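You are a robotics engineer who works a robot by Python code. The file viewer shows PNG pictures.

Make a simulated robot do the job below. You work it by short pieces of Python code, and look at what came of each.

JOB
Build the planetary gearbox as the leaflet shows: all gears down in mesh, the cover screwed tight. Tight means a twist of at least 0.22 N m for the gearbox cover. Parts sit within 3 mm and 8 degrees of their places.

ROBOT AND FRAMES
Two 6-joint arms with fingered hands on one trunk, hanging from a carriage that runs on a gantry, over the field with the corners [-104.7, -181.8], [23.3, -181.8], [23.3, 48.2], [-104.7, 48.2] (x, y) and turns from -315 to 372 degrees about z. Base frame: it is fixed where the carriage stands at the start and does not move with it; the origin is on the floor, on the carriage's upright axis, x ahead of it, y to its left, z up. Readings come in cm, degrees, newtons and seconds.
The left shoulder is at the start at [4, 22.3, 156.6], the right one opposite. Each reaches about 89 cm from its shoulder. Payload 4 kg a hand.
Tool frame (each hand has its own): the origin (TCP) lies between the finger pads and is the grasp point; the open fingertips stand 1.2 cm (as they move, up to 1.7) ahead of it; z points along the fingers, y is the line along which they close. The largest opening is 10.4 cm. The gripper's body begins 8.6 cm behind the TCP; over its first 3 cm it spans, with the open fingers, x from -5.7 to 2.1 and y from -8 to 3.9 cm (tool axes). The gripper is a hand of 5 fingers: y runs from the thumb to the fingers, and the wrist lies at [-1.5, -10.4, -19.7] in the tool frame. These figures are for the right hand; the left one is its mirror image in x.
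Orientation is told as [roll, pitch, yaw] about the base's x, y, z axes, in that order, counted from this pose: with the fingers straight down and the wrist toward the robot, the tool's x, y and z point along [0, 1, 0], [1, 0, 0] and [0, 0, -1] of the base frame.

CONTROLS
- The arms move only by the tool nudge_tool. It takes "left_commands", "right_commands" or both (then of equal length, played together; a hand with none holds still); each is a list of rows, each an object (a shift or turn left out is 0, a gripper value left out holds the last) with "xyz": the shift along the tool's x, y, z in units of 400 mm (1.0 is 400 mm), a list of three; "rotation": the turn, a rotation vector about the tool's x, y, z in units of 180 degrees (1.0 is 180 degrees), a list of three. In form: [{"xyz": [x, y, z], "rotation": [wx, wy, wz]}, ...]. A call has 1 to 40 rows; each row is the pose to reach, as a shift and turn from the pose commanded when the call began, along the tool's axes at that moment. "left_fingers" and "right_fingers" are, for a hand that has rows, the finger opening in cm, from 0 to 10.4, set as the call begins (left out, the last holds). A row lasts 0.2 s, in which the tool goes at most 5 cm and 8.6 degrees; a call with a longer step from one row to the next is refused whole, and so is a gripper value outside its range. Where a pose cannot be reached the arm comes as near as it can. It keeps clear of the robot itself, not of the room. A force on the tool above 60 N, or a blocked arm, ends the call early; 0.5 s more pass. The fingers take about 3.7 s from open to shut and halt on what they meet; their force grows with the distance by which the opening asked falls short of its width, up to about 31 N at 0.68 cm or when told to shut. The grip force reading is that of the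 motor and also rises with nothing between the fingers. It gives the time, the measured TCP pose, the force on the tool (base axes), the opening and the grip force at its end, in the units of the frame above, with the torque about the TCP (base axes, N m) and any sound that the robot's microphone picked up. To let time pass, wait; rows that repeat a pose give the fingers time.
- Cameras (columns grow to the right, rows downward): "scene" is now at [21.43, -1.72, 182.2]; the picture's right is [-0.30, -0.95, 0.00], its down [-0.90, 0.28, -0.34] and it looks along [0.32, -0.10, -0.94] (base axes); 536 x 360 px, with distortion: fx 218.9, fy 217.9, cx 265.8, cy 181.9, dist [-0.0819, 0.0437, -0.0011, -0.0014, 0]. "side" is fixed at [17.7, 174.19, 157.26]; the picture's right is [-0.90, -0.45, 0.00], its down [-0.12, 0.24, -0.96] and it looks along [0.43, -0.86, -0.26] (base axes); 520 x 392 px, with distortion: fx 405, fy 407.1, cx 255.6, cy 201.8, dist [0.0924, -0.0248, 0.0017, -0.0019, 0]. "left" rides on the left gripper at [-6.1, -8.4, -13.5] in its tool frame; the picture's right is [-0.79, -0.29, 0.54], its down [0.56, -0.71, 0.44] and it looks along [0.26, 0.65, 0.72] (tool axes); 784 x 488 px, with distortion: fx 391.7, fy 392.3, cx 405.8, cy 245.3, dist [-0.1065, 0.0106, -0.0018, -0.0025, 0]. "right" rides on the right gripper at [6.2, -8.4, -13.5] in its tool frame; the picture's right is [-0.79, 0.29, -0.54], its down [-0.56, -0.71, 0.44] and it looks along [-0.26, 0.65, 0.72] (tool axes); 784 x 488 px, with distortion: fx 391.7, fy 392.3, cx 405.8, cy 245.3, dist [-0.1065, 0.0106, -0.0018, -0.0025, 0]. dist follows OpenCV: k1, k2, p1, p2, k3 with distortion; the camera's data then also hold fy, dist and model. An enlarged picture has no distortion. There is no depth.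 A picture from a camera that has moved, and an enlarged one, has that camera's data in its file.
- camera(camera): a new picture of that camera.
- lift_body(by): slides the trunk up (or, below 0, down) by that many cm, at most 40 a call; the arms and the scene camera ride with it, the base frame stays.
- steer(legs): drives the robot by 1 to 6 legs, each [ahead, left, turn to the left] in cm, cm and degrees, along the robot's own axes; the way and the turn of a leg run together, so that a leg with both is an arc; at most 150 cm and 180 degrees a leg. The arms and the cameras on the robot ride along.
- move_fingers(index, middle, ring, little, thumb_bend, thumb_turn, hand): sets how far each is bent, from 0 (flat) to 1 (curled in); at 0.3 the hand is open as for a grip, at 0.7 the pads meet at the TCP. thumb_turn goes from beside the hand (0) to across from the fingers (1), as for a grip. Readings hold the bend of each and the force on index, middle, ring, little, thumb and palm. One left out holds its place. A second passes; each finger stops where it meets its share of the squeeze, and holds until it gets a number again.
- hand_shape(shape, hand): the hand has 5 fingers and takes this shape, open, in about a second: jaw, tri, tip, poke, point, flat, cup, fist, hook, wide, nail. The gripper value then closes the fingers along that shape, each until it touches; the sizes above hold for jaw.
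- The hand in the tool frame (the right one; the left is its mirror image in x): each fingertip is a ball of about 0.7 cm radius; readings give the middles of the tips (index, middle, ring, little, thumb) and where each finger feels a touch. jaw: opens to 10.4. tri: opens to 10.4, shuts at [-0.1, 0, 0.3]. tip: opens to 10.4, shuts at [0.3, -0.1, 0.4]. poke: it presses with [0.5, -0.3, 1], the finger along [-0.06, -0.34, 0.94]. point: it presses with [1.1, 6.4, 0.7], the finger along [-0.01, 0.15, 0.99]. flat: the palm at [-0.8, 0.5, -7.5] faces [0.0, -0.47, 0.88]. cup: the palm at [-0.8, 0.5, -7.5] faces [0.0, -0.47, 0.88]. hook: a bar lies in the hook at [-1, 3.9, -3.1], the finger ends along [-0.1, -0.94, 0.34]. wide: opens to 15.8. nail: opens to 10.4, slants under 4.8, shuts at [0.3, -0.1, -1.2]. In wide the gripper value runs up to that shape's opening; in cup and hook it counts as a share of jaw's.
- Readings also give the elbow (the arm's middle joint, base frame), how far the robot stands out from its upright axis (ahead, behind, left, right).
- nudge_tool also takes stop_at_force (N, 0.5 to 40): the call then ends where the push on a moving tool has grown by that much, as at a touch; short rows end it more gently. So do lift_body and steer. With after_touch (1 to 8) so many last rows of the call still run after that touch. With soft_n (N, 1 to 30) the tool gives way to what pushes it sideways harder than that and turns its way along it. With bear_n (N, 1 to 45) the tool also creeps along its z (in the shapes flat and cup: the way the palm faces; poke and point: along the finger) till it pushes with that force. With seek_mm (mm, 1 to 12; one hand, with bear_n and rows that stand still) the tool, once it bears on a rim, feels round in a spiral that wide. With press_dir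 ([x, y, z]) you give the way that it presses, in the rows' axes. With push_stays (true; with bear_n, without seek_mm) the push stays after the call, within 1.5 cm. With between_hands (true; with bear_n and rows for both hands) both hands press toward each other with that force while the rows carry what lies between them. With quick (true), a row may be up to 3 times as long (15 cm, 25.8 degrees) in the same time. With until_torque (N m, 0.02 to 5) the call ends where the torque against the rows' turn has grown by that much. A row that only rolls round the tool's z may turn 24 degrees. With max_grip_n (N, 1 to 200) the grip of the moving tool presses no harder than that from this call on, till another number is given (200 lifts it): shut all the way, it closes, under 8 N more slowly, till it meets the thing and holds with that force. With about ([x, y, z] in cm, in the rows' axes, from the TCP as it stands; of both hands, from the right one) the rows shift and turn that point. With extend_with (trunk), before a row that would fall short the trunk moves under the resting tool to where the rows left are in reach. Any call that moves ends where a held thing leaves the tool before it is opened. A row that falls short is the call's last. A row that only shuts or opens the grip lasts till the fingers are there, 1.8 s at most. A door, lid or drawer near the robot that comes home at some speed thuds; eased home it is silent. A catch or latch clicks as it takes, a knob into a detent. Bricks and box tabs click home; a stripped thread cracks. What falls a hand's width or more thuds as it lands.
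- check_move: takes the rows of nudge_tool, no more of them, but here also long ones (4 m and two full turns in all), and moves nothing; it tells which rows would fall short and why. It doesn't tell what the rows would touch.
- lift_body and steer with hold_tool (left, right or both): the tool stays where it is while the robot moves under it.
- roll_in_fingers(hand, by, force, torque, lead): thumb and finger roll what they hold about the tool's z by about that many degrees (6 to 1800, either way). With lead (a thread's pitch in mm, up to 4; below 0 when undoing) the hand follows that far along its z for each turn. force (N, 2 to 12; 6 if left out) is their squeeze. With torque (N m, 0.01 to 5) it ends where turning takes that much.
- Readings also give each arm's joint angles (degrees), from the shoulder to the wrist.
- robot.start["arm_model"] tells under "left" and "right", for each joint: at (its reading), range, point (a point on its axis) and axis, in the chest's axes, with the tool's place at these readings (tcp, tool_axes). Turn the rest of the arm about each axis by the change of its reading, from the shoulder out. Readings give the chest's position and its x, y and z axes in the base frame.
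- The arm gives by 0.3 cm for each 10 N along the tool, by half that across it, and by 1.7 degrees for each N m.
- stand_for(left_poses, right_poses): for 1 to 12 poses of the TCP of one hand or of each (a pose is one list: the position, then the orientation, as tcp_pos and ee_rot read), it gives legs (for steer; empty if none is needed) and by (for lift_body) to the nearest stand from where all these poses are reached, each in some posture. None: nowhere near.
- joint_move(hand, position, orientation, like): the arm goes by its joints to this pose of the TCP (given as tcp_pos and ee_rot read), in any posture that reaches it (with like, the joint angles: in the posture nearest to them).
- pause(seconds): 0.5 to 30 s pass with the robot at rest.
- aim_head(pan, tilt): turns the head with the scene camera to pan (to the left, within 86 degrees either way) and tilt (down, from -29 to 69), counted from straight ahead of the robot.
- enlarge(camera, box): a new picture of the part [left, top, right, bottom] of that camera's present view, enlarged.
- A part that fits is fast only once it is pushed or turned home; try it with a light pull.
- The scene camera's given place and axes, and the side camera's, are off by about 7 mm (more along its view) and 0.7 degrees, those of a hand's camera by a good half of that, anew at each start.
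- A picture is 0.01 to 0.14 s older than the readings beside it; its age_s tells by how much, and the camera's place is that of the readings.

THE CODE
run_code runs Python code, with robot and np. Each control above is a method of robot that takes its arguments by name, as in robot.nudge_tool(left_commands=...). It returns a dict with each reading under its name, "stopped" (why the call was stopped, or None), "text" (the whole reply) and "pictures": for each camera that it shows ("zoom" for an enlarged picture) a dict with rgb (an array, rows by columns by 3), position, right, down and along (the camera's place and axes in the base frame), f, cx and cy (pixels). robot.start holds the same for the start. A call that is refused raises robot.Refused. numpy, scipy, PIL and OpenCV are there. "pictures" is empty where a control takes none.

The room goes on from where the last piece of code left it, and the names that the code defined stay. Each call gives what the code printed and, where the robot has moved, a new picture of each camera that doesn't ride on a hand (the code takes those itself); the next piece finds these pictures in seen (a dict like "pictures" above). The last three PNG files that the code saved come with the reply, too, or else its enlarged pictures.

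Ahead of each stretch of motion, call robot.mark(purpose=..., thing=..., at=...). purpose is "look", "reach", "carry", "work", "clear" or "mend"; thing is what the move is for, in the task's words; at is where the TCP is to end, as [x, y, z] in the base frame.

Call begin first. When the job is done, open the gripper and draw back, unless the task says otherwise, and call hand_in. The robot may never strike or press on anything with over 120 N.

Request:
begin()

```text
The code runs in /workdir/runs/start0.
time_s: 0.0
left_tcp_pos: [62.3, 0.04, 98.23]
left_ee_rot: [0.1, 0.0, 0.0]
left_wrist_force: [0.4, 1.4, 0.4]
left_torque: [0.01, 0.0, -0.01]
left_finger_gap: 10.35
left_grasp_force: 0.1
left_shape: jaw
left_bend: [0.3, 0.3, 0.3, 0.3, 0.3, 0.98]
left_finger forces: [0.1, 0.1, 0.0, 0.0, 0.1, 0.0]
left_fingertips: [[-1.07, 5.74, 0.2], [1.05, 5.9, 0.35], [3.04, 5.9, 0.06], [5.51, 5.49, -1.8], [0.01, -5.87, 0.15]]
left_joint angles: [34.4, -14.1, 0.0, 37.8, 156.4, 37.5, -161.6]
left_elbow: [25.38, 13.84, 130.61]
right_tcp_pos: [31.78, -36.7, 115.03]
right_ee_rot: [0.0, 0.0, 0.0]
right_wrist_force: [0.1, -0.6, -0.6]
right_torque: [0.02, -0.01, 0.01]
right_finger_gap: 10.38
right_grasp_force: 0.1
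right_shape: jaw
right_bend: [0.3, 0.3, 0.3, 0.3, 0.3, 0.98]
right_finger forces: [0.1, 0.1, 0.0, 0.0, 0.1, 0.0]
right_fingertips: [[1.08, 5.76, 0.26], [-1.03, 5.91, 0.47], [-3.09, 5.94, 0.02], [-5.51, 5.5, -1.82], [0.0, -5.92, 0.17]]
right_joint angles: [-43.0, 53.6, 0.0, 135.7, 10.3, -52.1, 46.9]
right_elbow: [-7.66, -50.28, 139.65]
trunk travel left (down, up): [-73.9, 6.1]
robot x, y, heading: [0.04, -0.18, -0.3]
stands out: [69.8, 15.2, 29.0, 58.2]
chest position: [0.06, -0.05, 156.58]
chest axes: [[1.0, 0.0, 0.0], [0.0, 1.0, 0.0], [0.0, 0.0, 1.0]]
head pan, tilt: [-17.6, 70.1]
at 0 s; pictures: scene, side
```

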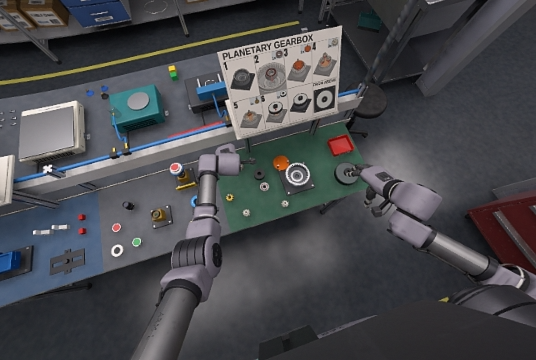

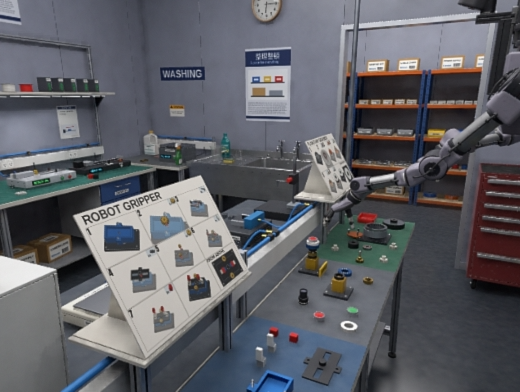

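```python
from PIL import Image
import json
print(robot.start.keys())
def sv(p,name,scale=1):
    im=Image.fromarray(p['rgb'])
    if scale!=1: im=im.resize((int(im.width*scale),int(im.height*scale)),Image.LANCZOS)
    im.save(name)
r=robot.enlarge(camera='scene',box=[215,20,350,145]); print(r['text']); z1=r['pictures']['zoom']; sv(z1,'leaf.png'); print(z1['rgb'].shape, {k:v for k,v in z1.items() if k!='rgb'})
r=robot.enlarge(camera='scene',box=[215,125,375,235]); z2=r['pictures']['zoom']; sv(z2,'parts.png')
r=robot.enlarge(camera='side',box=[320,195,420,275]); z3=r['pictures']['zoom']; sv(z3,'parts_side.png')
print(robot.start['arm_model'])
```

```text
dict_keys(['stopped', 'text', 'time_s', 'left_tcp_pos', 'left_ee_rot', 'left_wrist_force', 'left_torque', 'left_finger_gap', 'left_grasp_force', 'left_shape', 'left_bend', 'left_finger forces', 'left_fingertips', 'left_joint angles', 'left_elbow', 'right_tcp_pos', 'right_ee_rot', 'right_wrist_force', 'right_torque', 'right_finger_gap', 'right_grasp_force', 'right_shape', 'right_bend', 'right_finger forces', 'right_fingertips', 'right_joint angles', 'right_elbow', 'trunk travel left (down, up)', 'robot x, y, heading', 'stands out', 'chest position', 'chest axes', 'head pan, tilt', 'pictures', 'arm_model'])
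2.72 times; it has an f, cx and cy of its own
(357, 536, 3) {'position': array([ 21.43,  -1.72, 182.2 ]), 'right': array([-0.3017, -0.9534,  0.    ]), 'down': array([-0.8965,  0.2837, -0.3403]), 'along': array([ 0.3244, -0.1027, -0.9403]), 'f': 595.0, 'cx': 220.0, 'cy': 458.2, 'age_s': 0.047}
{'left': {'at': [34.37, -14.09, 0.0, 37.8, 156.45, 37.45, -161.59], 'range': [[-66.0, 170.0], [-23.0, 147.0], [0.0, 0.0], [2.0, 144.0], [-164.0, 164.0], [-115.0, 115.0], [-172.0, 172.0]], 'point': [[4.0, 15.24, 0.0], [4.0, 22.3, 0.0], [9.65, 19.79, -8.26], [25.34, 13.92, -25.84], [33.66, 11.57, -31.51], [51.79, 1.59, -38.71], [55.1, 1.59, -43.11]], 'axis': [[0.0, -1.0, 0.0], [0.8254, 0.0, 0.5646], [0.0, 0.0, 0.0], [-0.1375, -0.9699, 0.201], [-0.9385, 0.1924, 0.2866], [0.2525, 0.9487, 0.1901], [-0.602, 0.0003, 0.7985]], 'slides': [False, False, False, False, False, False, False], 'tcp': [62.24, 0.08, -58.44], 'tool_axes': [[0.0003, 1.0, -0.0001], [1.0, -0.0003, 0.0002], [0.0002, -0.0001, -1.0]]}, 'right': {'at': [-42.96, 53.65, 0.0, 135.68, 10.31, -52.09, 46.85], 'range': [[-66.0, 170.0], [-23.0, 147.0], [0.0, 0.0], [2.0, 144.0], [-164.0, 164.0], [-115.0, 115.0], [-172.0, 172.0]], 'point': [[4.0, -15.23, 0.0], [4.0, -22.3, 0.0], [-0.17, -30.61, -4.48], [-7.69, -50.01, -16.99], [0.96, -46.02, -21.02], [21.41, -38.2, -21.76], [24.72, -38.19, -26.15]], 'axis': [[0.0, -1.0, 0.0], [-0.7318, 0.0, 0.6815], [0.0, 0.0, 0.0], [0.5488, -0.5928, 0.5894], [0.8003, 0.5762, -0.1658], [0.5832, -0.6839, 0.4383], [0.6016, 0.001, -0.7988]], 'slides': [False, False, False, False, False, False, False], 'tcp': [31.85, -36.68, -41.49], 'tool_axes': [[-0.0005, 1.0, 0.0008], [1.0, 0.0005, -0.0003], [-0.0003, 0.0008, -1.0]]}}
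at 0 s; pictures: leaf.png, parts.png, parts_side.png
```

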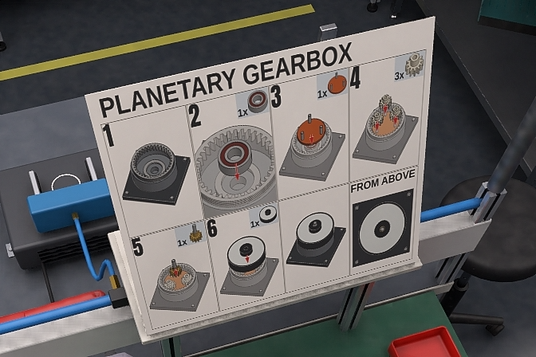

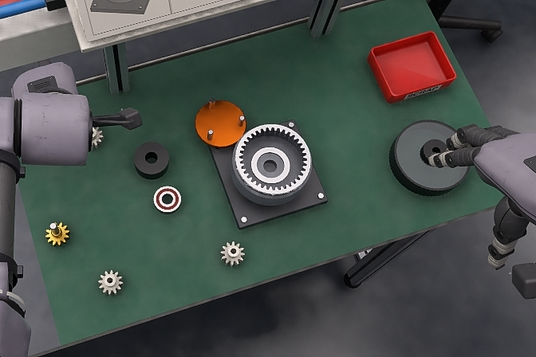

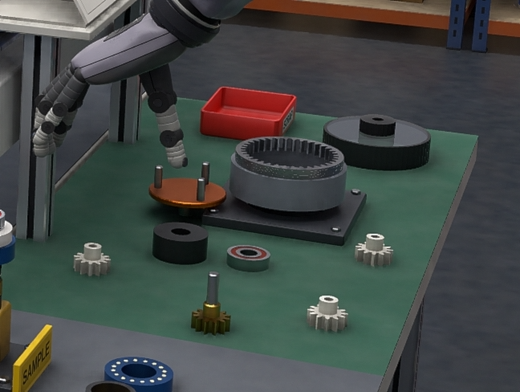

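```python
def zoom(cam,box,name=None,scale=2):
    r=robot.enlarge(camera=cam,box=box); p=r['pictures']['zoom']
    if name: sv(p,name,scale)
    return p
a=zoom('scene',[220,42,295,92],'a.png')
b=zoom('scene',[275,32,350,82],'b.png')
c=zoom('scene',[225,85,300,135],'c.png')
```

```text
at 0 s; pictures: a.png, b.png, c.png
```

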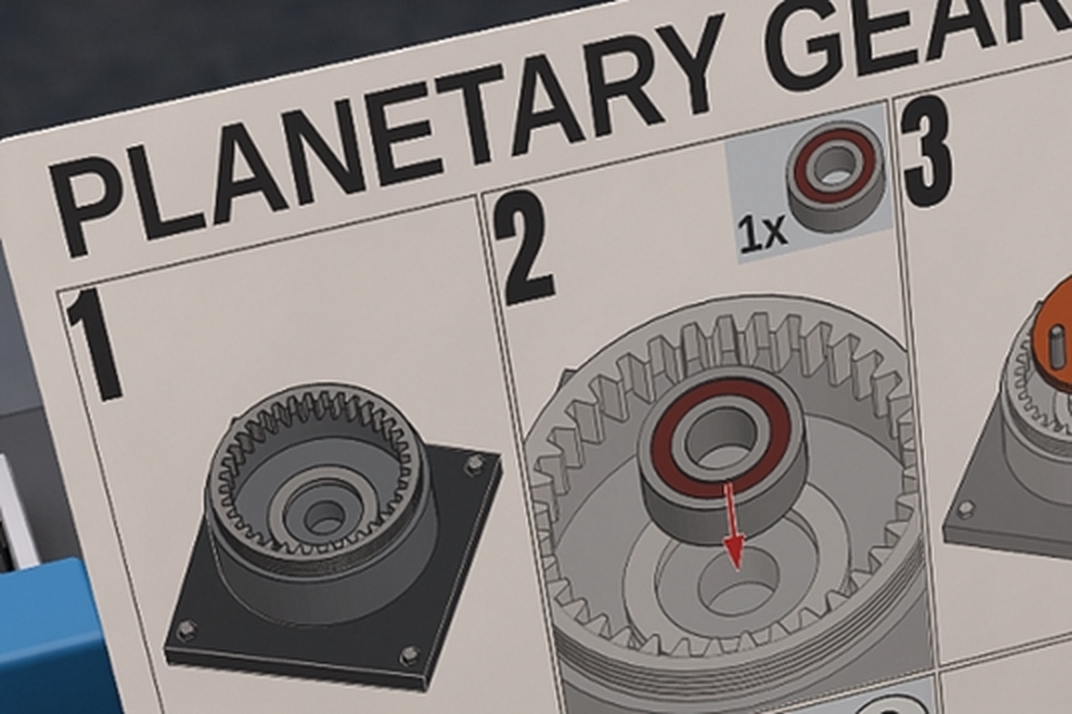

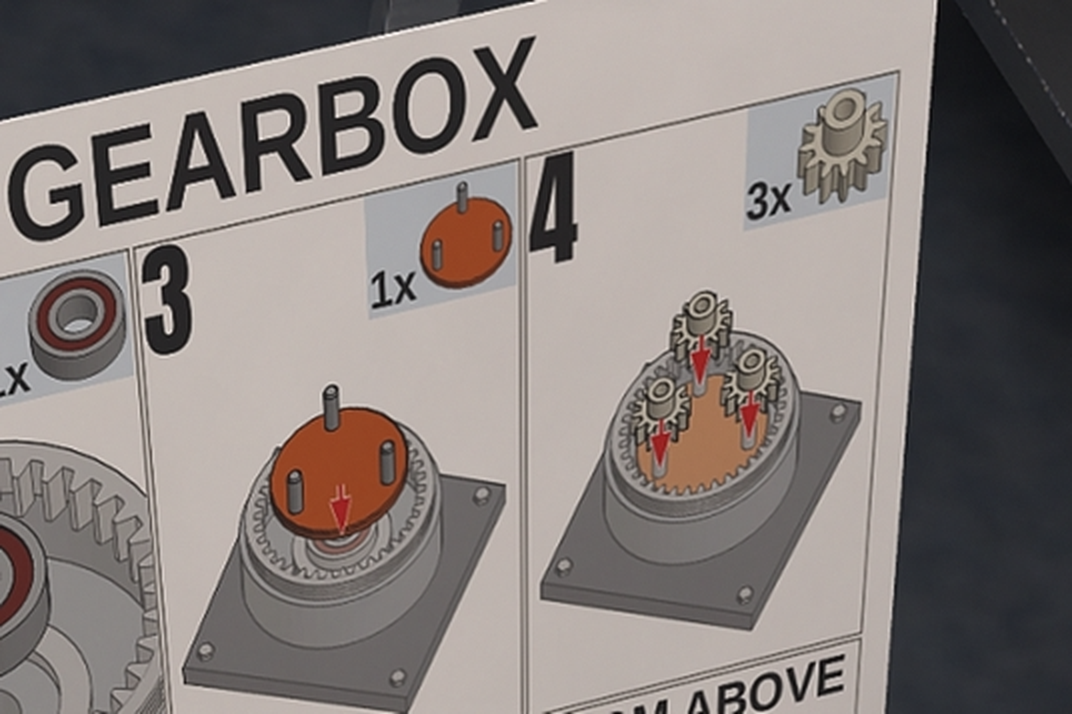

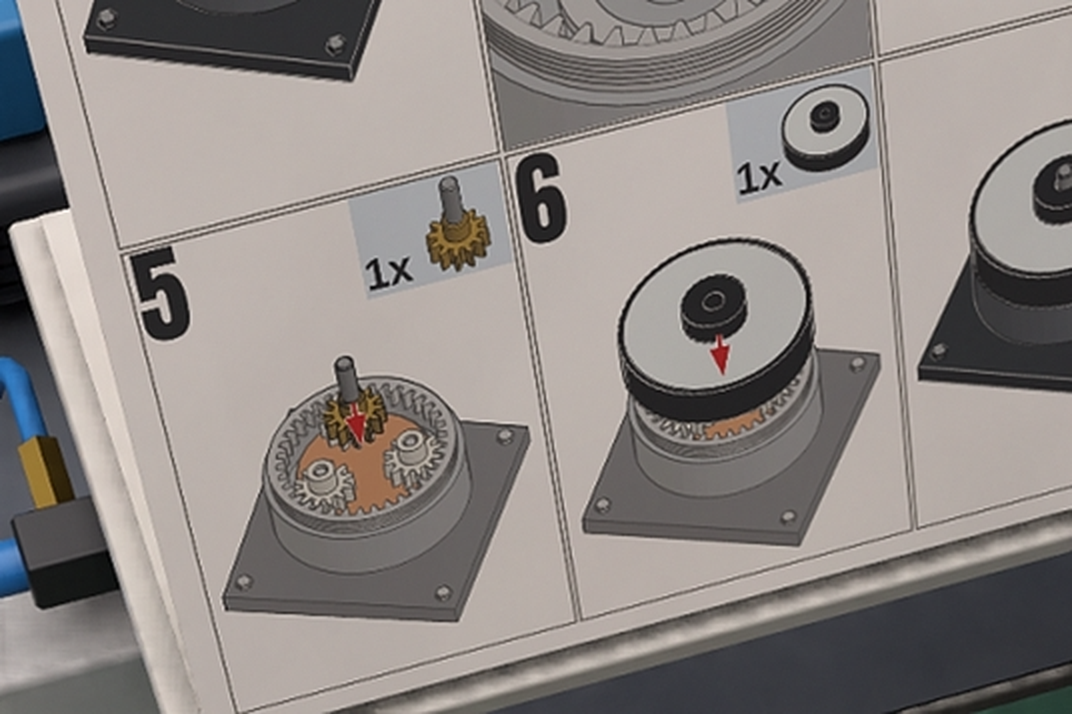

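```python
a=zoom('scene',[275,75,350,125],'a.png')
b=zoom('scene',[255,150,325,197],'b.png')
c=zoom('scene',[218,150,308,220],'c.png')
```

```text
at 0 s; pictures: a.png, b.png, c.png
```

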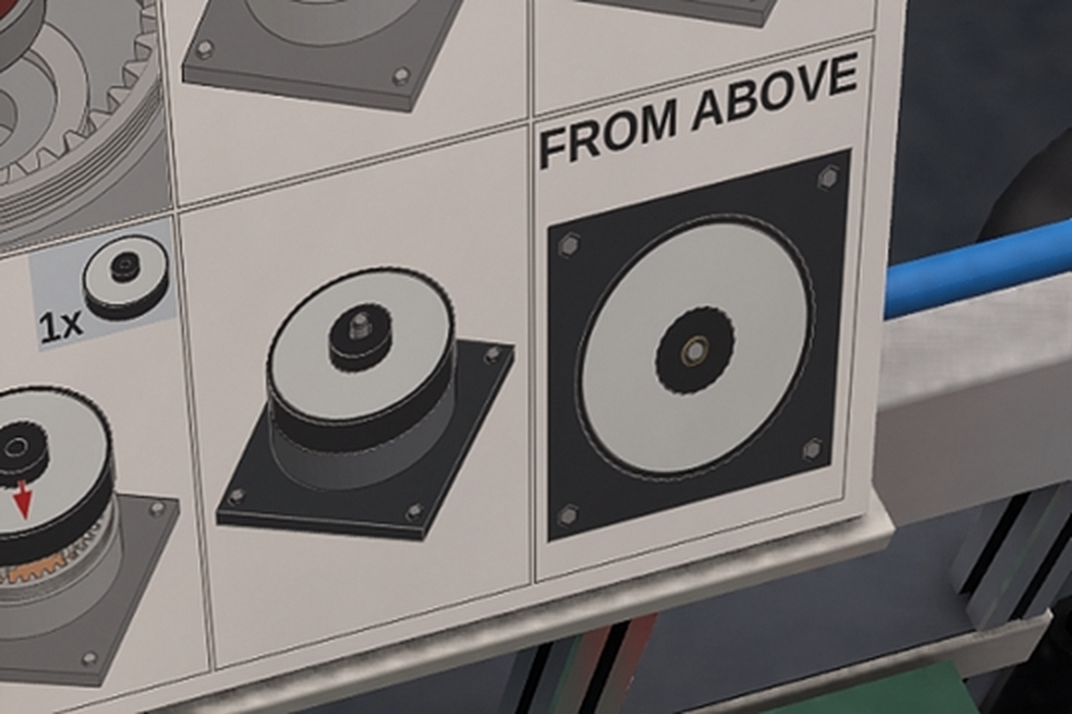

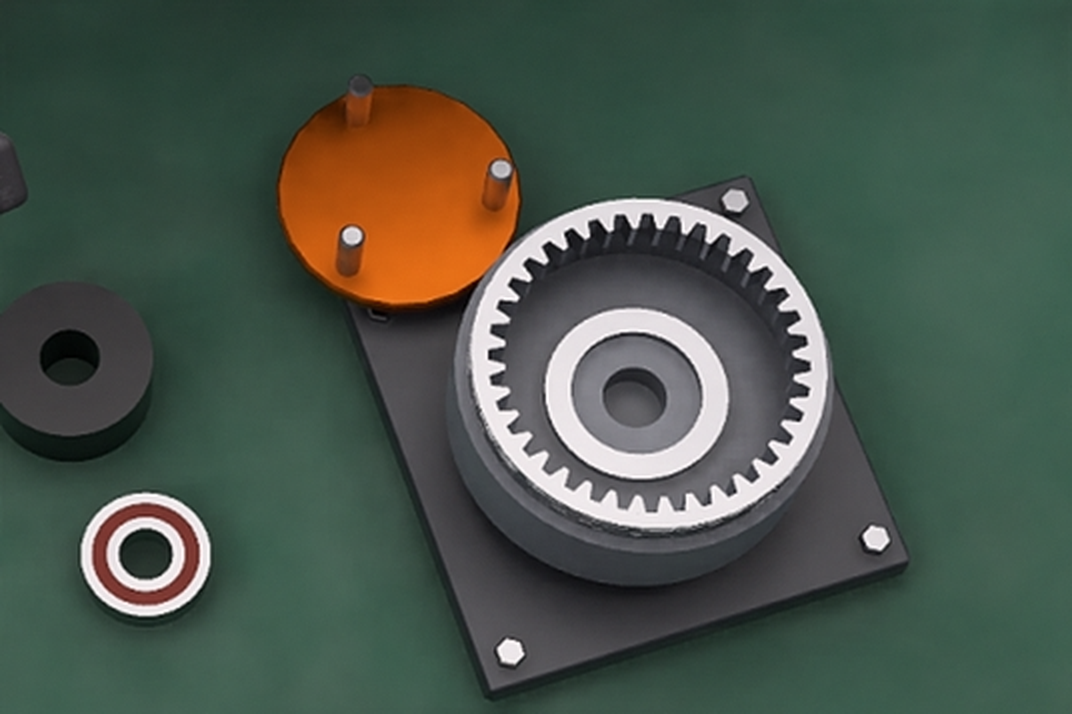

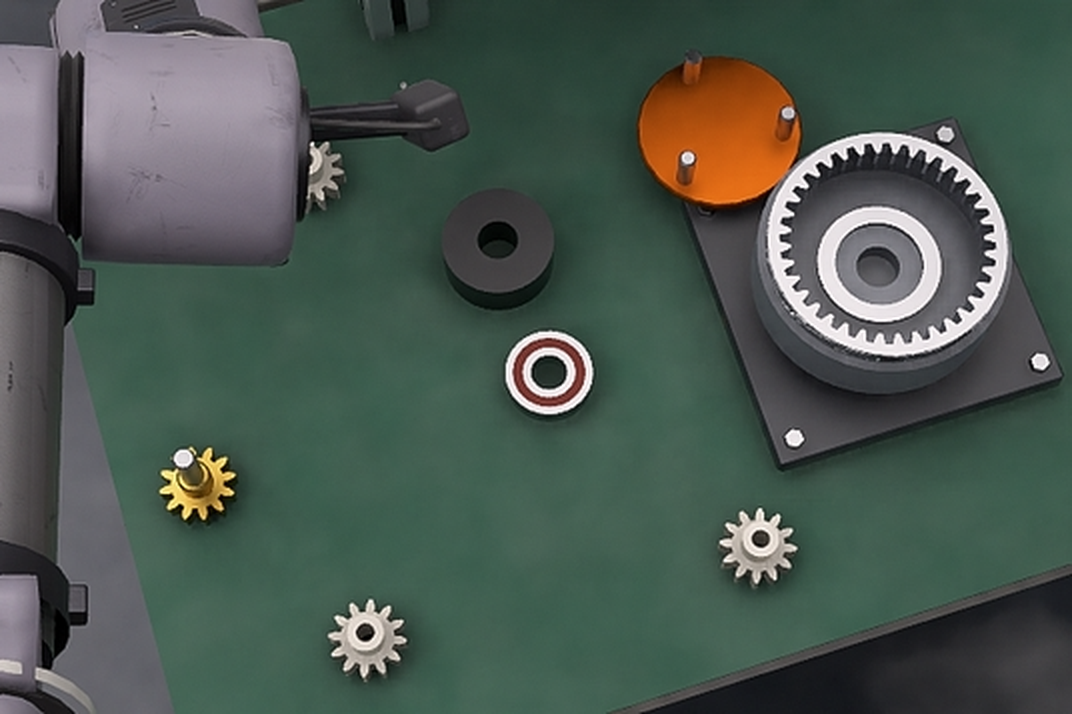

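```python
a=zoom('side',[340,215,395,256],'a.png')
l=robot.camera(camera='left'); print(l['text']); L0=l['pictures']['left']; sv(L0,'b.png')
l=robot.camera(camera='right'); R0=l['pictures']['right']; sv(R0,'c.png')
print({k:v for k,v in R0.items() if k!='rgb'})
print({k:v for k,v in L0.items() if k!='rgb'})
print({k:v for k,v in a.items() if k!='rgb'})
print({k:v for k,v in robot.start['pictures']['scene'].items() if k!='rgb'})
```

```text
taken
{'position': array([ 23.4, -30.7, 128.5]), 'right': array([ 0.2888, -0.7895,  0.5415]), 'down': array([-0.7057, -0.5578, -0.4369]), 'along': array([ 0.647 , -0.256 , -0.7182]), 'f': 391.7, 'cx': 405.8, 'cy': 245.3, 'fy': 392.3, 'dist': array([-0.1065,  0.0106, -0.0018, -0.0025,  0.    ]), 'model': 'radial', 'age_s': 0.032}
{'position': array([ 53.72,  -6.1 , 111.63]), 'right': array([-0.287 , -0.789 , -0.5431]), 'down': array([-0.7055,  0.5577, -0.4374]), 'along': array([ 0.6481,  0.2576, -0.7167]), 'f': 391.7, 'cx': 405.8, 'cy': 245.3, 'fy': 392.3, 'dist': array([-0.1065,  0.0106, -0.0018, -0.0025,  0.    ]), 'model': 'radial', 'age_s': 0.027}
{'position': array([ 17.7 , 174.19, 157.26]), 'right': array([-0.895, -0.446,  0.   ]), 'down': array([-0.1177,  0.2362, -0.9645]), 'along': array([ 0.4302, -0.8633, -0.2639]), 'f': 3889.2, 'cx': -807.0, 'cy': -123.5, 'age_s': 0.115}
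{'position': array([ 21.43,  -1.72, 182.2 ]), 'right': array([-0.3017, -0.9534,  0.    ]), 'down': array([-0.8965,  0.2837, -0.3403]), 'along': array([ 0.3244, -0.1027, -0.9403]), 'f': 218.9, 'cx': 265.8, 'cy': 181.9, 'fy': 217.9, 'dist': array([-0.0819,  0.0437, -0.0011, -0.0014,  0.    ]), 'model': 'radial', 'age_s': 0.047}
at 0 s; pictures: a.png, b.png, c.png
```

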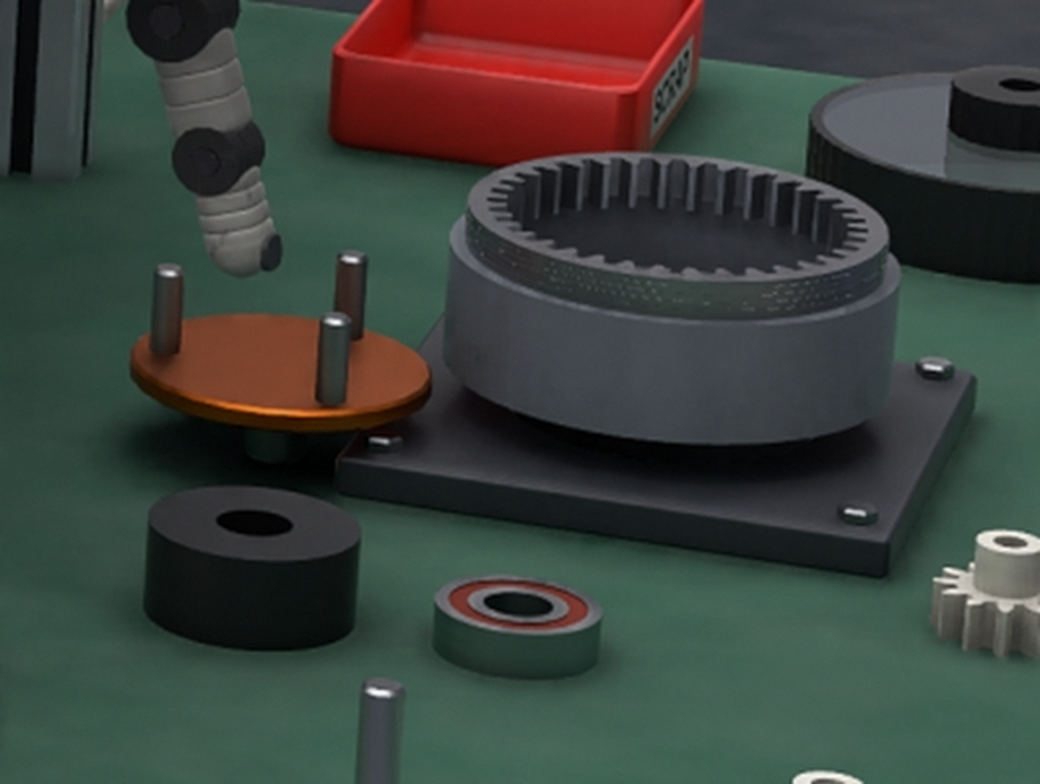

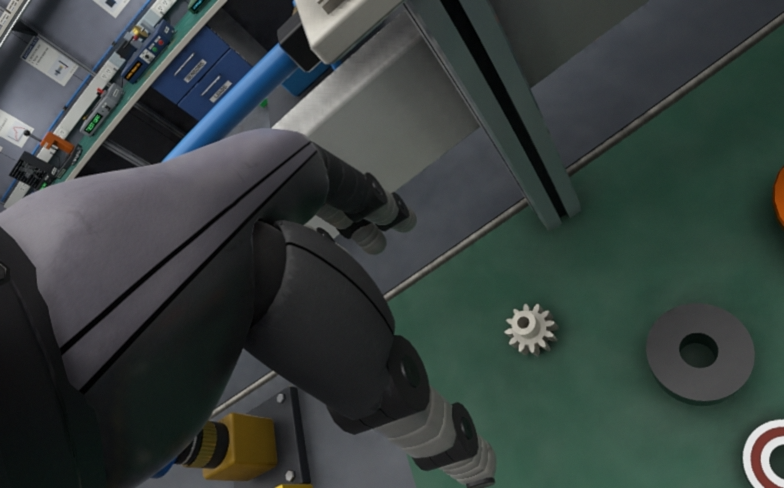

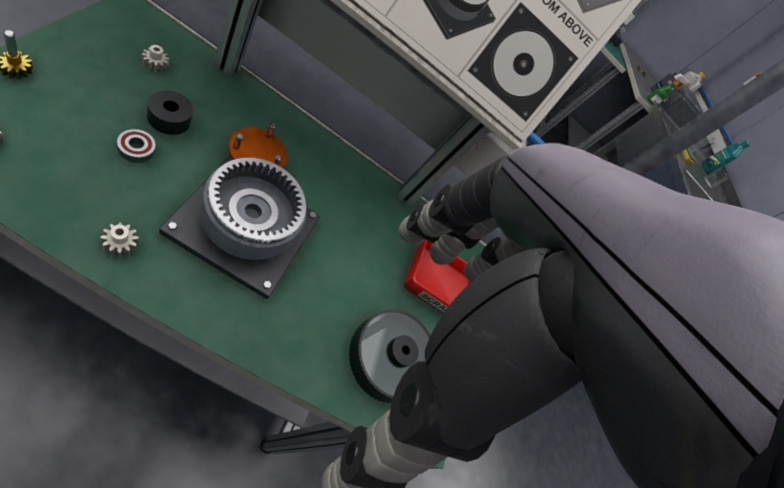

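```python
import cv2
from scipy.spatial.transform import Rotation as Rot
from scipy.optimize import least_squares
def ray(p,u,v):
    if 'dist' in p:
        K=np.array([[p['f'],0,p['cx']],[0,p['fy'],p['cy']],[0,0,1.]])
        x,y=cv2.undistortPointsIter(np.array([[[u,v]]],float),K,np.array(p['dist']),None,None,(3,50,1e-9))[0,0]
    else:
        x=(u-p['cx'])/p['f']; y=(v-p['cy'])/p.get('fy',p['f'])
    d=x*np.array(p['right'])+y*np.array(p['down'])+np.array(p['along'])
    return np.array(p['position'],float), d/np.linalg.norm(d)
def proj(p,X):
    X=np.atleast_2d(X)-np.array(p['position'])
    x=X@p['right']/(X@p['along']); y=X@p['down']/(X@p['along'])
    if 'dist' in p:
        k1,k2,p1,p2,k3=p['dist']; r2=x*x+y*y; k=1+k1*r2+k2*r2*r2+k3*r2**3
        x,y=x*k+2*p1*x*y+p2*(r2+2*x*x), y*k+p1*(r2+2*y*y)+2*p2*x*y
    return np.stack([p['cx']+p['f']*x,p['cy']+p.get('fy',p['f'])*y],1)
def tri(rays):
    A=np.zeros((3,3));b=np.zeros(3)
    for o,d in rays:
        M=np.eye(3)-np.outer(d,d);A+=M;b+=M@o
    X=np.linalg.solve(A,b)
    return X,[round(float(np.linalg.norm(np.cross(X-o,d))),2) for o,d in rays]
def onz(p,u,v,z):
    o,d=ray(p,u,v); return o+d*(z-o[2])/d[2]
np.set_printoptions(precision=2,suppress=True,linewidth=160)
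print('bearing',tri([ray(z2,167,199),ray(z3,248,252),ray(R0,136,143)]))
print('black',tri([ray(z2,151,157),ray(z3,180,231),ray(R0,171,105),ray(L0,699,350)]))
print('ring',tri([ray(z2,272,158),ray(z3,289,152),ray(R0,258,200)]))
print('planet near',tri([ray(z2,233,252),ray(z3,375,236),ray(R0,119,231)]))
print('planet far',tri([ray(z3,92,245),ray(R0,156,48),ray(L0,524,321)]))
print('planet left',tri([ray(z2,110,280),ray(z3,328,299)]))
print('sun top',tri([ray(z2,53,226),ray(z3,213,274),ray(R0,9,34)]))
print('cover top',tri([ray(z2,436,151),ray(z3,378,118),ray(R0,406,350)]))
```

```text
bearing (array([ 51.31, -10.62,  86.18]), [1.26, 0.43, 0.88])
black (array([ 57.8 , -10.19,  87.46]), [1.29, 0.41, 0.79, 0.18])
ring (array([ 50.81, -26.11,  91.55]), [1.36, 0.47, 1.03])
planet near (array([ 40.66, -17.03,  87.47]), [1.21, 0.47, 0.76])
planet far (array([63.97, -2.69, 87.32]), [0.08, 0.47, 0.41])
planet left (array([42.44,  0.35, 87.36]), [0.83, 0.83])
sun top (array([51.09,  5.98, 89.97]), [1.25, 0.31, 0.97])
cover top (array([ 45.59, -49.98,  89.25]), [1.22, 0.65, 0.62])
at 0 s; pictures: none, as the robot has not moved
```

```python
SZ={'scene':(536,360),'side':(520,392),'left':(784,488),'right':(784,488)}
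def cam(c): return robot.camera(camera=c)['pictures'][c]
def zat(c,X,k=6,name=None,scale=1,base=None):
    p=base if base is not None else cam(c)
    u,v=proj(p,X)[0]; W,H=SZ[c]; w=W/k; h=H/k
    l=min(max(u-w/2,0),W-w); t=min(max(v-h/2,0),H-h)
    return zoom(c,[int(round(l)),int(round(t)),int(round(l+w)),int(round(t+h))],name,scale)
Rh=zat('right',[53,-24,89],2.6,'a.png',1.5)
Rb=zat('right',[55,-10,86],4,'b.png',1.5)
Lp=zat('left',[64,-2.7,86.5],6,'c.png',1)
print(Rh['rgb'].shape,Rh['f'])
```

```text
(488, 784, 3) 936.3
at 0 s; pictures: a.png, b.png, c.png
```

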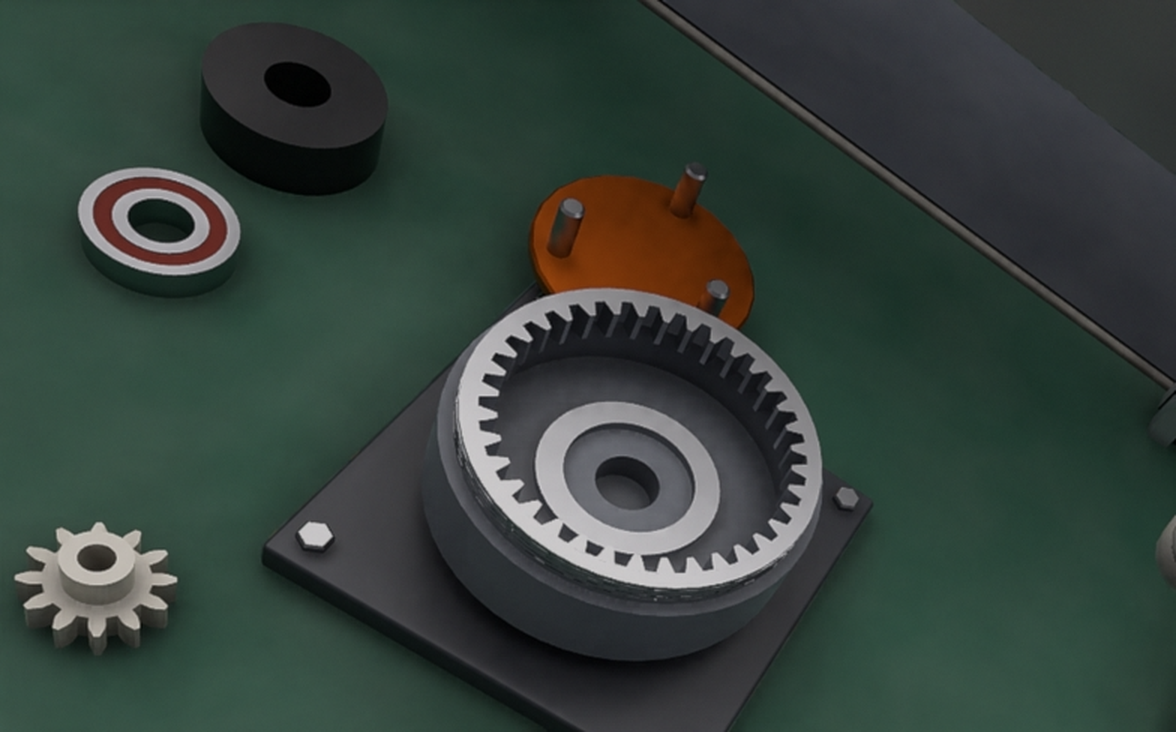

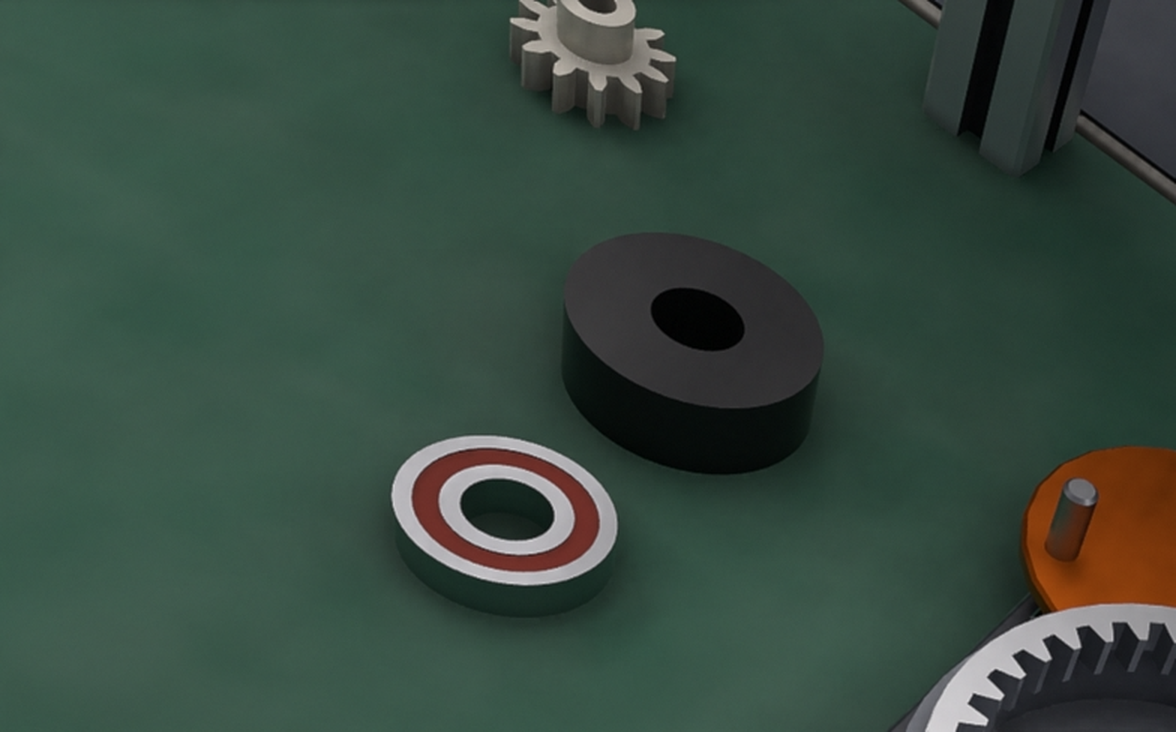

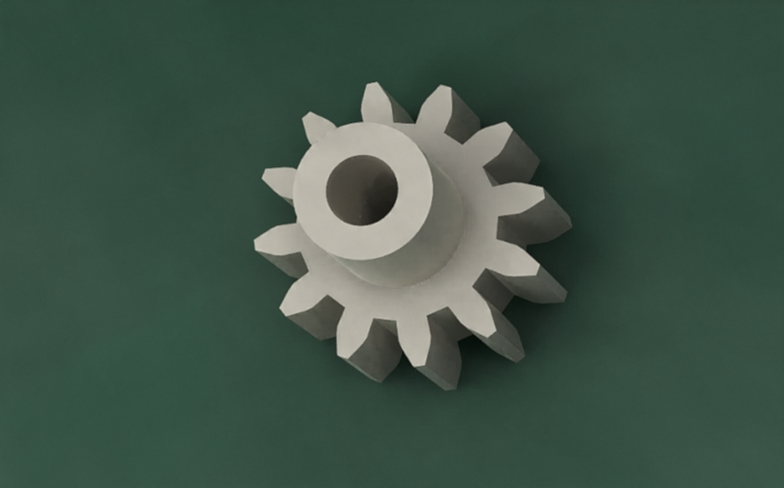

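```python
from scipy import ndimage as ndi
def samp(p,P,blur=0):
    uv=proj(p,P.reshape(-1,3)); im=p['rgb'].astype(np.float32)
    if blur: im=cv2.GaussianBlur(im,(0,0),blur)
    out=np.stack([ndi.map_coordinates(im[...,c],[uv[:,1],uv[:,0]],order=1,mode='constant',cval=np.nan) for c in range(3)],-1)
    return out.reshape(P.shape[:-1]+(3,))
def rect(p,C,half,n=500):
    # picture up = +x, picture right = -y
    s=np.linspace(half,-half,n); X,Y=np.meshgrid(s,s,indexing='ij')
    P=np.stack([C[0]+X,C[1]+Y,np.full_like(X,C[2])],-1)
    return np.nan_to_num(samp(p,P)).clip(0,255).astype(np.uint8)
def fitc(p,C,r,srch=0.15,pol=0,it=4,amask=None,fixr=False,thr=4,ret=False):
    C=np.array(C,float); A=np.radians(np.arange(0,360,2.))
    if amask is not None: A=A[amask(np.degrees(A))]
    for k in range(it):
        t=np.linspace(-srch,srch,61)
        P=C+np.stack([np.outer(np.cos(A),r+t),np.outer(np.sin(A),r+t),np.zeros((len(A),len(t)))],-1)
        S=samp(p,P,0.8); G=np.gradient(S,axis=1)
        g=np.linalg.norm(G,axis=2) if pol==0 else pol*G.sum(2)
        g=np.nan_to_num(g); g=ndi.gaussian_filter1d(g,2,axis=1)
        j=g[:,2:-2].argmax(1)+2; ii=np.arange(len(A)); w=g[ii,j]
        den=g[ii,j-1]-2*w+g[ii,j+1]; dj=np.where(den<-1e-9,0.5*(g[ii,j-1]-g[ii,j+1])/np.minimum(den,-1e-9),0).clip(-1,1)
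        rr=r+t[j]+dj*(t[1]-t[0]); ok=(w>0.25*np.percentile(w,75))&(j>2)&(j<58)
        Q=C[:2]+np.stack([rr*np.cos(A),rr*np.sin(A)],1); Q=Q[ok]
        f=lambda x: np.linalg.norm(Q-x[:2],axis=1)-(r if fixr else x[2])
        s=least_squares(f,[C[0],C[1],r],loss='cauchy',f_scale=max(0.01,srch/8))
        C[:2]=s.x[:2]; r=r if fixr else s.x[2]; srch=max(srch*0.65,0.08)
    e=np.abs(f(s.x)); q=(round(float(np.median(e)),4),int((e<0.03).sum()))
    if ret: return C,r,q,Q[e<0.04]
    return C,r,q
def draw(p,circs,im=None,col=(255,0,255)):
    im=p['rgb'].copy() if im is None else im
    for C,r in circs:
        A=np.radians(np.arange(0,360,6.)); uv=proj(p,np.array(C)+np.stack([r*np.cos(A),r*np.sin(A),0*A],1))
        for u,v in uv:
            if 0<=u<im.shape[1]-1 and 0<=v<im.shape[0]-1: im[int(round(v)),int(round(u))]=col
    return im
def svi(im,name,scale=1): sv({'rgb':im},name,scale)
S0=robot.start['pictures']['scene']; D0=robot.start['pictures']['side']
Z0={}
pts={'ring':[50.8,-26.1,90],'bear':[51.3,-10.6,86],'car':[59.5,-20.5,88.5],'pn':[40.7,-17,87],'pl':[42.4,0.3,87],'pf':[64,-2.7,87],'sun':[51,6,87.5],'cov':[45.6,-50,88],'blk':[57.8,-10.2,87.4]}
for k,X in pts.items():
    for c,b in (('scene',S0),('side',D0),('right',R0),('left',L0)):
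        u,v=proj(b,X)[0]
        if c=='left' and k not in('pf','blk','bear'): continue
        if 0<u<SZ[c][0] and 0<v<SZ[c][1]:
            Z0[k,c]=zat(c,X,{'right':3.2,'left':3.2}.get(c,6),base=b)
print(Z0.keys())
svi(np.hstack([rect(Z0['ring',c],[50.8,-26.1,91.5],7,520) for c in ('scene','right','side')]),'a.png')
svi(np.vstack([np.hstack([rect(Z0[k,c],X,4,400) for c in ('scene','right','side')]) for k,X in (('bear',[51.3,-10.6,86.2]),('pn',[40.66,-17,87.4]))]),'b.png')
svi(np.hstack([rect(Z0['cov',c],[45.6,-50,88],8,520) for c in ('scene','right','side')]),'c.png')
```

```text
dict_keys([('ring', 'scene'), ('ring', 'side'), ('ring', 'right'), ('bear', 'scene'), ('bear', 'side'), ('bear', 'right'), ('bear', 'left'), ('car', 'scene'), ('car', 'side'), ('car', 'right'), ('pn', 'scene'), ('pn', 'side'), ('pn', 'right'), ('pl', 'scene'), ('pl', 'side'), ('pf', 'scene'), ('pf', 'side'), ('pf', 'right'), ('pf', 'left'), ('sun', 'scene'), ('sun', 'side'), ('sun', 'right'), ('cov', 'scene'), ('cov', 'side'), ('cov', 'right'), ('blk', 'scene'), ('blk', 'side'), ('blk', 'right'), ('blk', 'left')])
at 0 s; pictures: a.png, b.png, c.png
```

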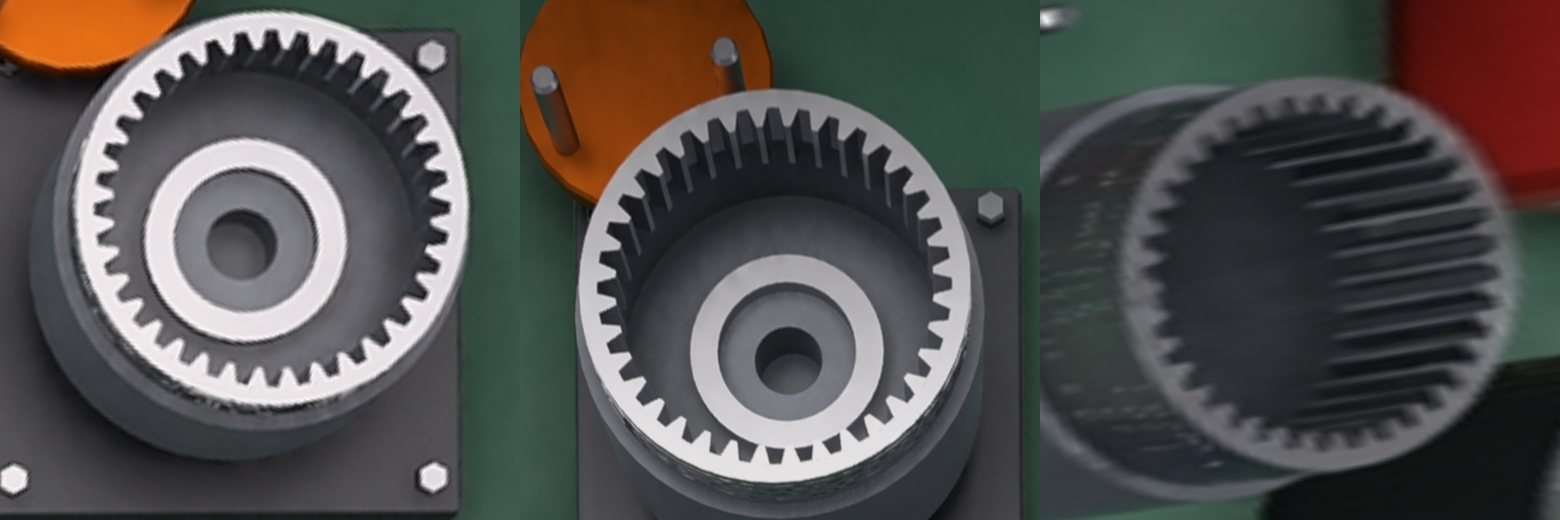

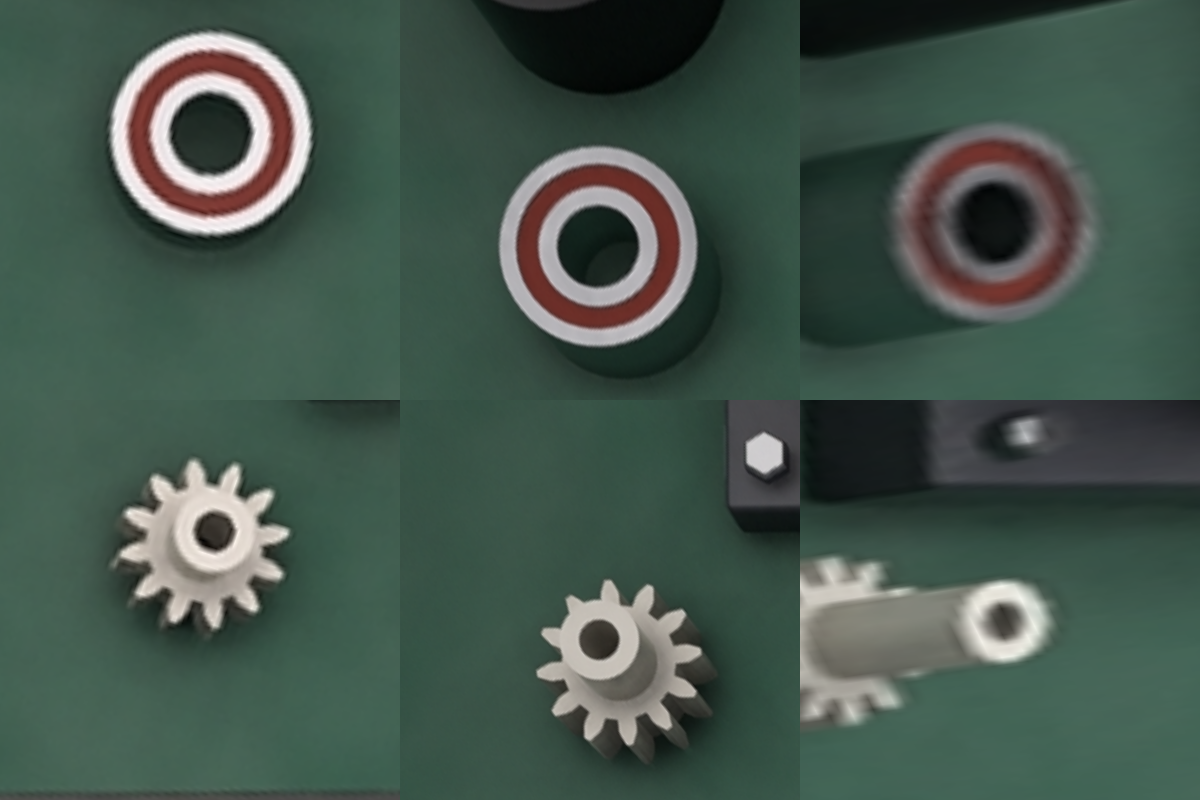

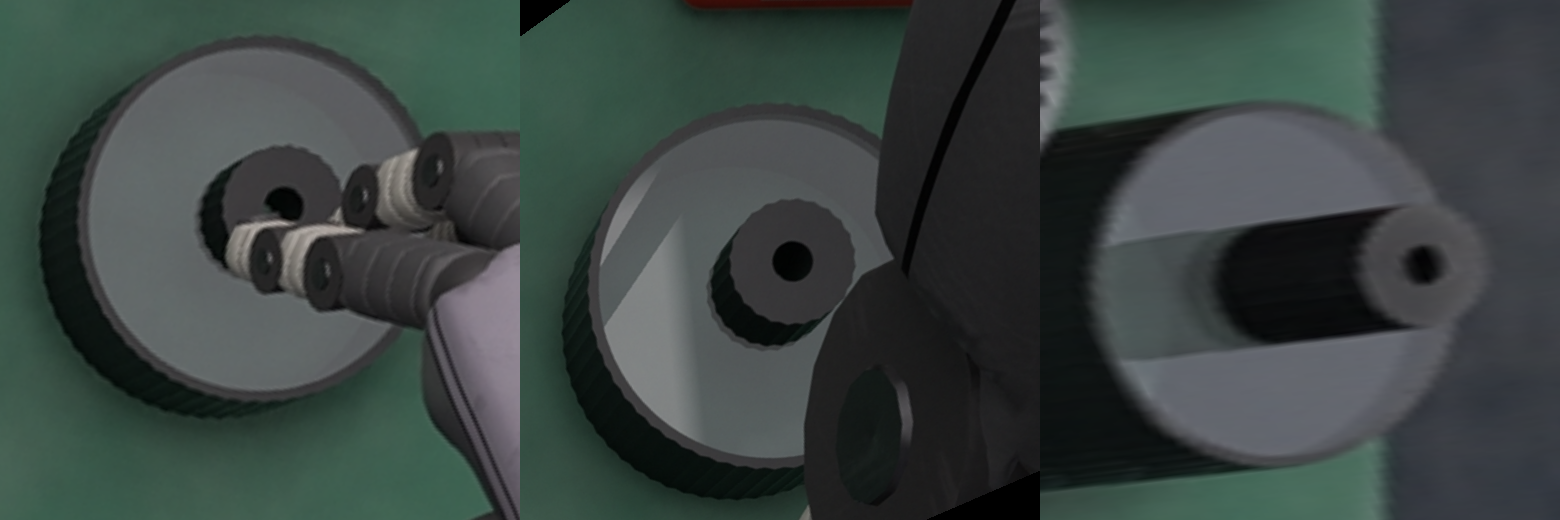

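```python
def findc(p,C,radii,win=2.0,res=0.025):
    half=win+max(radii)+0.2; n=int(2*half/res)//2*2+1; half=(n-1)*res/2
    s=np.linspace(half,-half,n); X,Y=np.meshgrid(s,s,indexing='ij')
    S=samp(p,np.stack([C[0]+X,C[1]+Y,np.full_like(X,C[2])],-1),0.8)
    gx=np.nan_to_num(np.gradient(S,axis=0)); gy=np.nan_to_num(np.gradient(S,axis=1))
    Jxx=(gx*gx).sum(2);Jyy=(gy*gy).sum(2);Jxy=(gx*gy).sum(2); m=(Jxx+Jyy+1e-3)**0.7
    a=((Jxx-Jyy)/m).astype(np.float32); b=(2*Jxy/m).astype(np.float32)
    k=int((max(radii)+0.15)/res); t=np.arange(-k,k+1)*res; U,V=np.meshgrid(t,t,indexing='ij'); R=np.hypot(U,V); T=np.arctan2(V,U)
    W=sum(np.exp(-0.5*((R-r)/0.04)**2)/r for r in radii)
    sc=cv2.filter2D(a,-1,(W*np.cos(2*T)).astype(np.float32))+cv2.filter2D(b,-1,(W*np.sin(2*T)).astype(np.float32))
    sc[np.hypot(X,Y)>win]=-1e9
    i,j=np.unravel_index(sc.argmax(),sc.shape)
    return np.array([C[0]+X[i,j],C[1]+Y[i,j],C[2]])
feat={ # name:(zoom key, guess, radii for search, fit radius, pol)
'ring':('ring',[50.8,-26.1,91.5],[5.27],5.27,-1),
'seat':('ring',[50.8,-26.1,88.6],[1.98,2.75],2.75,-1),
'bear':('bear',[51.3,-10.6,86.2],[0.83,1.2,1.65,2.0],2.0,-1),
'pn':('pn',[40.66,-17,87.5],[0.41,0.8],0.41,1),
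'pl':('pl',[42.2,0.35,87.5],[0.41,0.8],0.41,1),
'pf':('pf',[64,-2.7,87.5],[0.41,0.8],0.41,1),
'blk':('blk',[57.8,-10.2,87.5],[0.9,2.55],0.9,1),
'cov':('cov',[45.6,-50,89.3],[0.6,1.85],0.6,1),
'sun':('sun',[51.1,6,90.0],[0.45],0.45,-1)}
obs0=[];tiles=[]
for n,(k,C,rs,rf,pol) in feat.items():
    row=[]
    for c in ('scene','side','right','left'):
        if (k,c) not in Z0 or (n,c) in (('seat','side'),('pf','scene'),('cov','scene'),('bear','left')): row.append(np.zeros((170,170,3),np.uint8)); continue
        p=Z0[k,c]; C1=findc(p,C,rs); C2,r,q=fitc(p,C1,rf,0.15,pol)
        print(n,c,C2,round(r,3),q); obs0.append((n,c,p,C2,r))
        pp=dict(p); pp['rgb']=draw(p,[(C2,r)]); row.append(rect(pp,C2,max(rs)*1.3+0.3,170))
    tiles.append(np.vstack(row))
svi(np.hstack(tiles),'a.png')
```

```text
ring scene [ 52.18 -26.42  91.5 ] 5.306 (0.0111, 152)
ring side [ 50.42 -26.65  91.5 ] 5.327 (0.0243, 74)
ring right [ 50.1  -25.96  91.5 ] 5.295 (0.012, 158)
seat scene [ 52.29 -26.48  88.6 ] 2.809 (0.0095, 162)
seat right [ 50.28 -25.94  88.6 ] 2.816 (0.0066, 170)
bear scene [ 52.63 -10.82  86.2 ] 2.003 (0.0103, 170)
bear side [ 50.84 -10.45  86.2 ] 2.008 (0.0249, 78)
bear right [ 50.37 -10.56  86.2 ] 1.99 (0.0076, 178)
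pn scene [ 42.02 -17.28  87.5 ] 0.4 (0.006, 163)
pn side [ 40.19 -16.8   87.5 ] 0.373 (0.0228, 107)
pn right [ 39.82 -17.02  87.5 ] 0.402 (0.0028, 180)
pl scene [43.25  0.46 87.5 ] 0.397 (0.0095, 160)
pl side [41.51  1.02 87.5 ] 0.382 (0.0218, 96)
pf side [63.87 -2.21 87.5 ] 0.378 (0.0242, 89)
pf right [63.2  -2.79 87.5 ] 0.393 (0.0079, 169)
pf left [64.16 -2.9  87.5 ] 0.405 (0.0023, 180)
blk scene [ 59.07 -10.37  87.5 ] 0.932 (0.0111, 166)
blk side [57.27 -9.73 87.5 ] 0.909 (0.0239, 91)
blk right [ 56.72 -10.15  87.5 ] 0.921 (0.0057, 177)
blk left [ 57.66 -10.26  87.5 ] 0.931 (0.0015, 180)
cov side [ 44.93 -49.5   89.3 ] 0.574 (0.0234, 82)
cov right [ 44.85 -49.76  89.3 ] 0.598 (0.0042, 180)
sun scene [52.41  5.84 90.  ] 0.394 (0.0135, 163)
sun side [50.66  6.14 90.  ] 0.377 (0.0179, 66)
sun right [50.08  6.04 90.  ] 0.403 (0.0056, 177)
at 0 s; pictures: a.png
```

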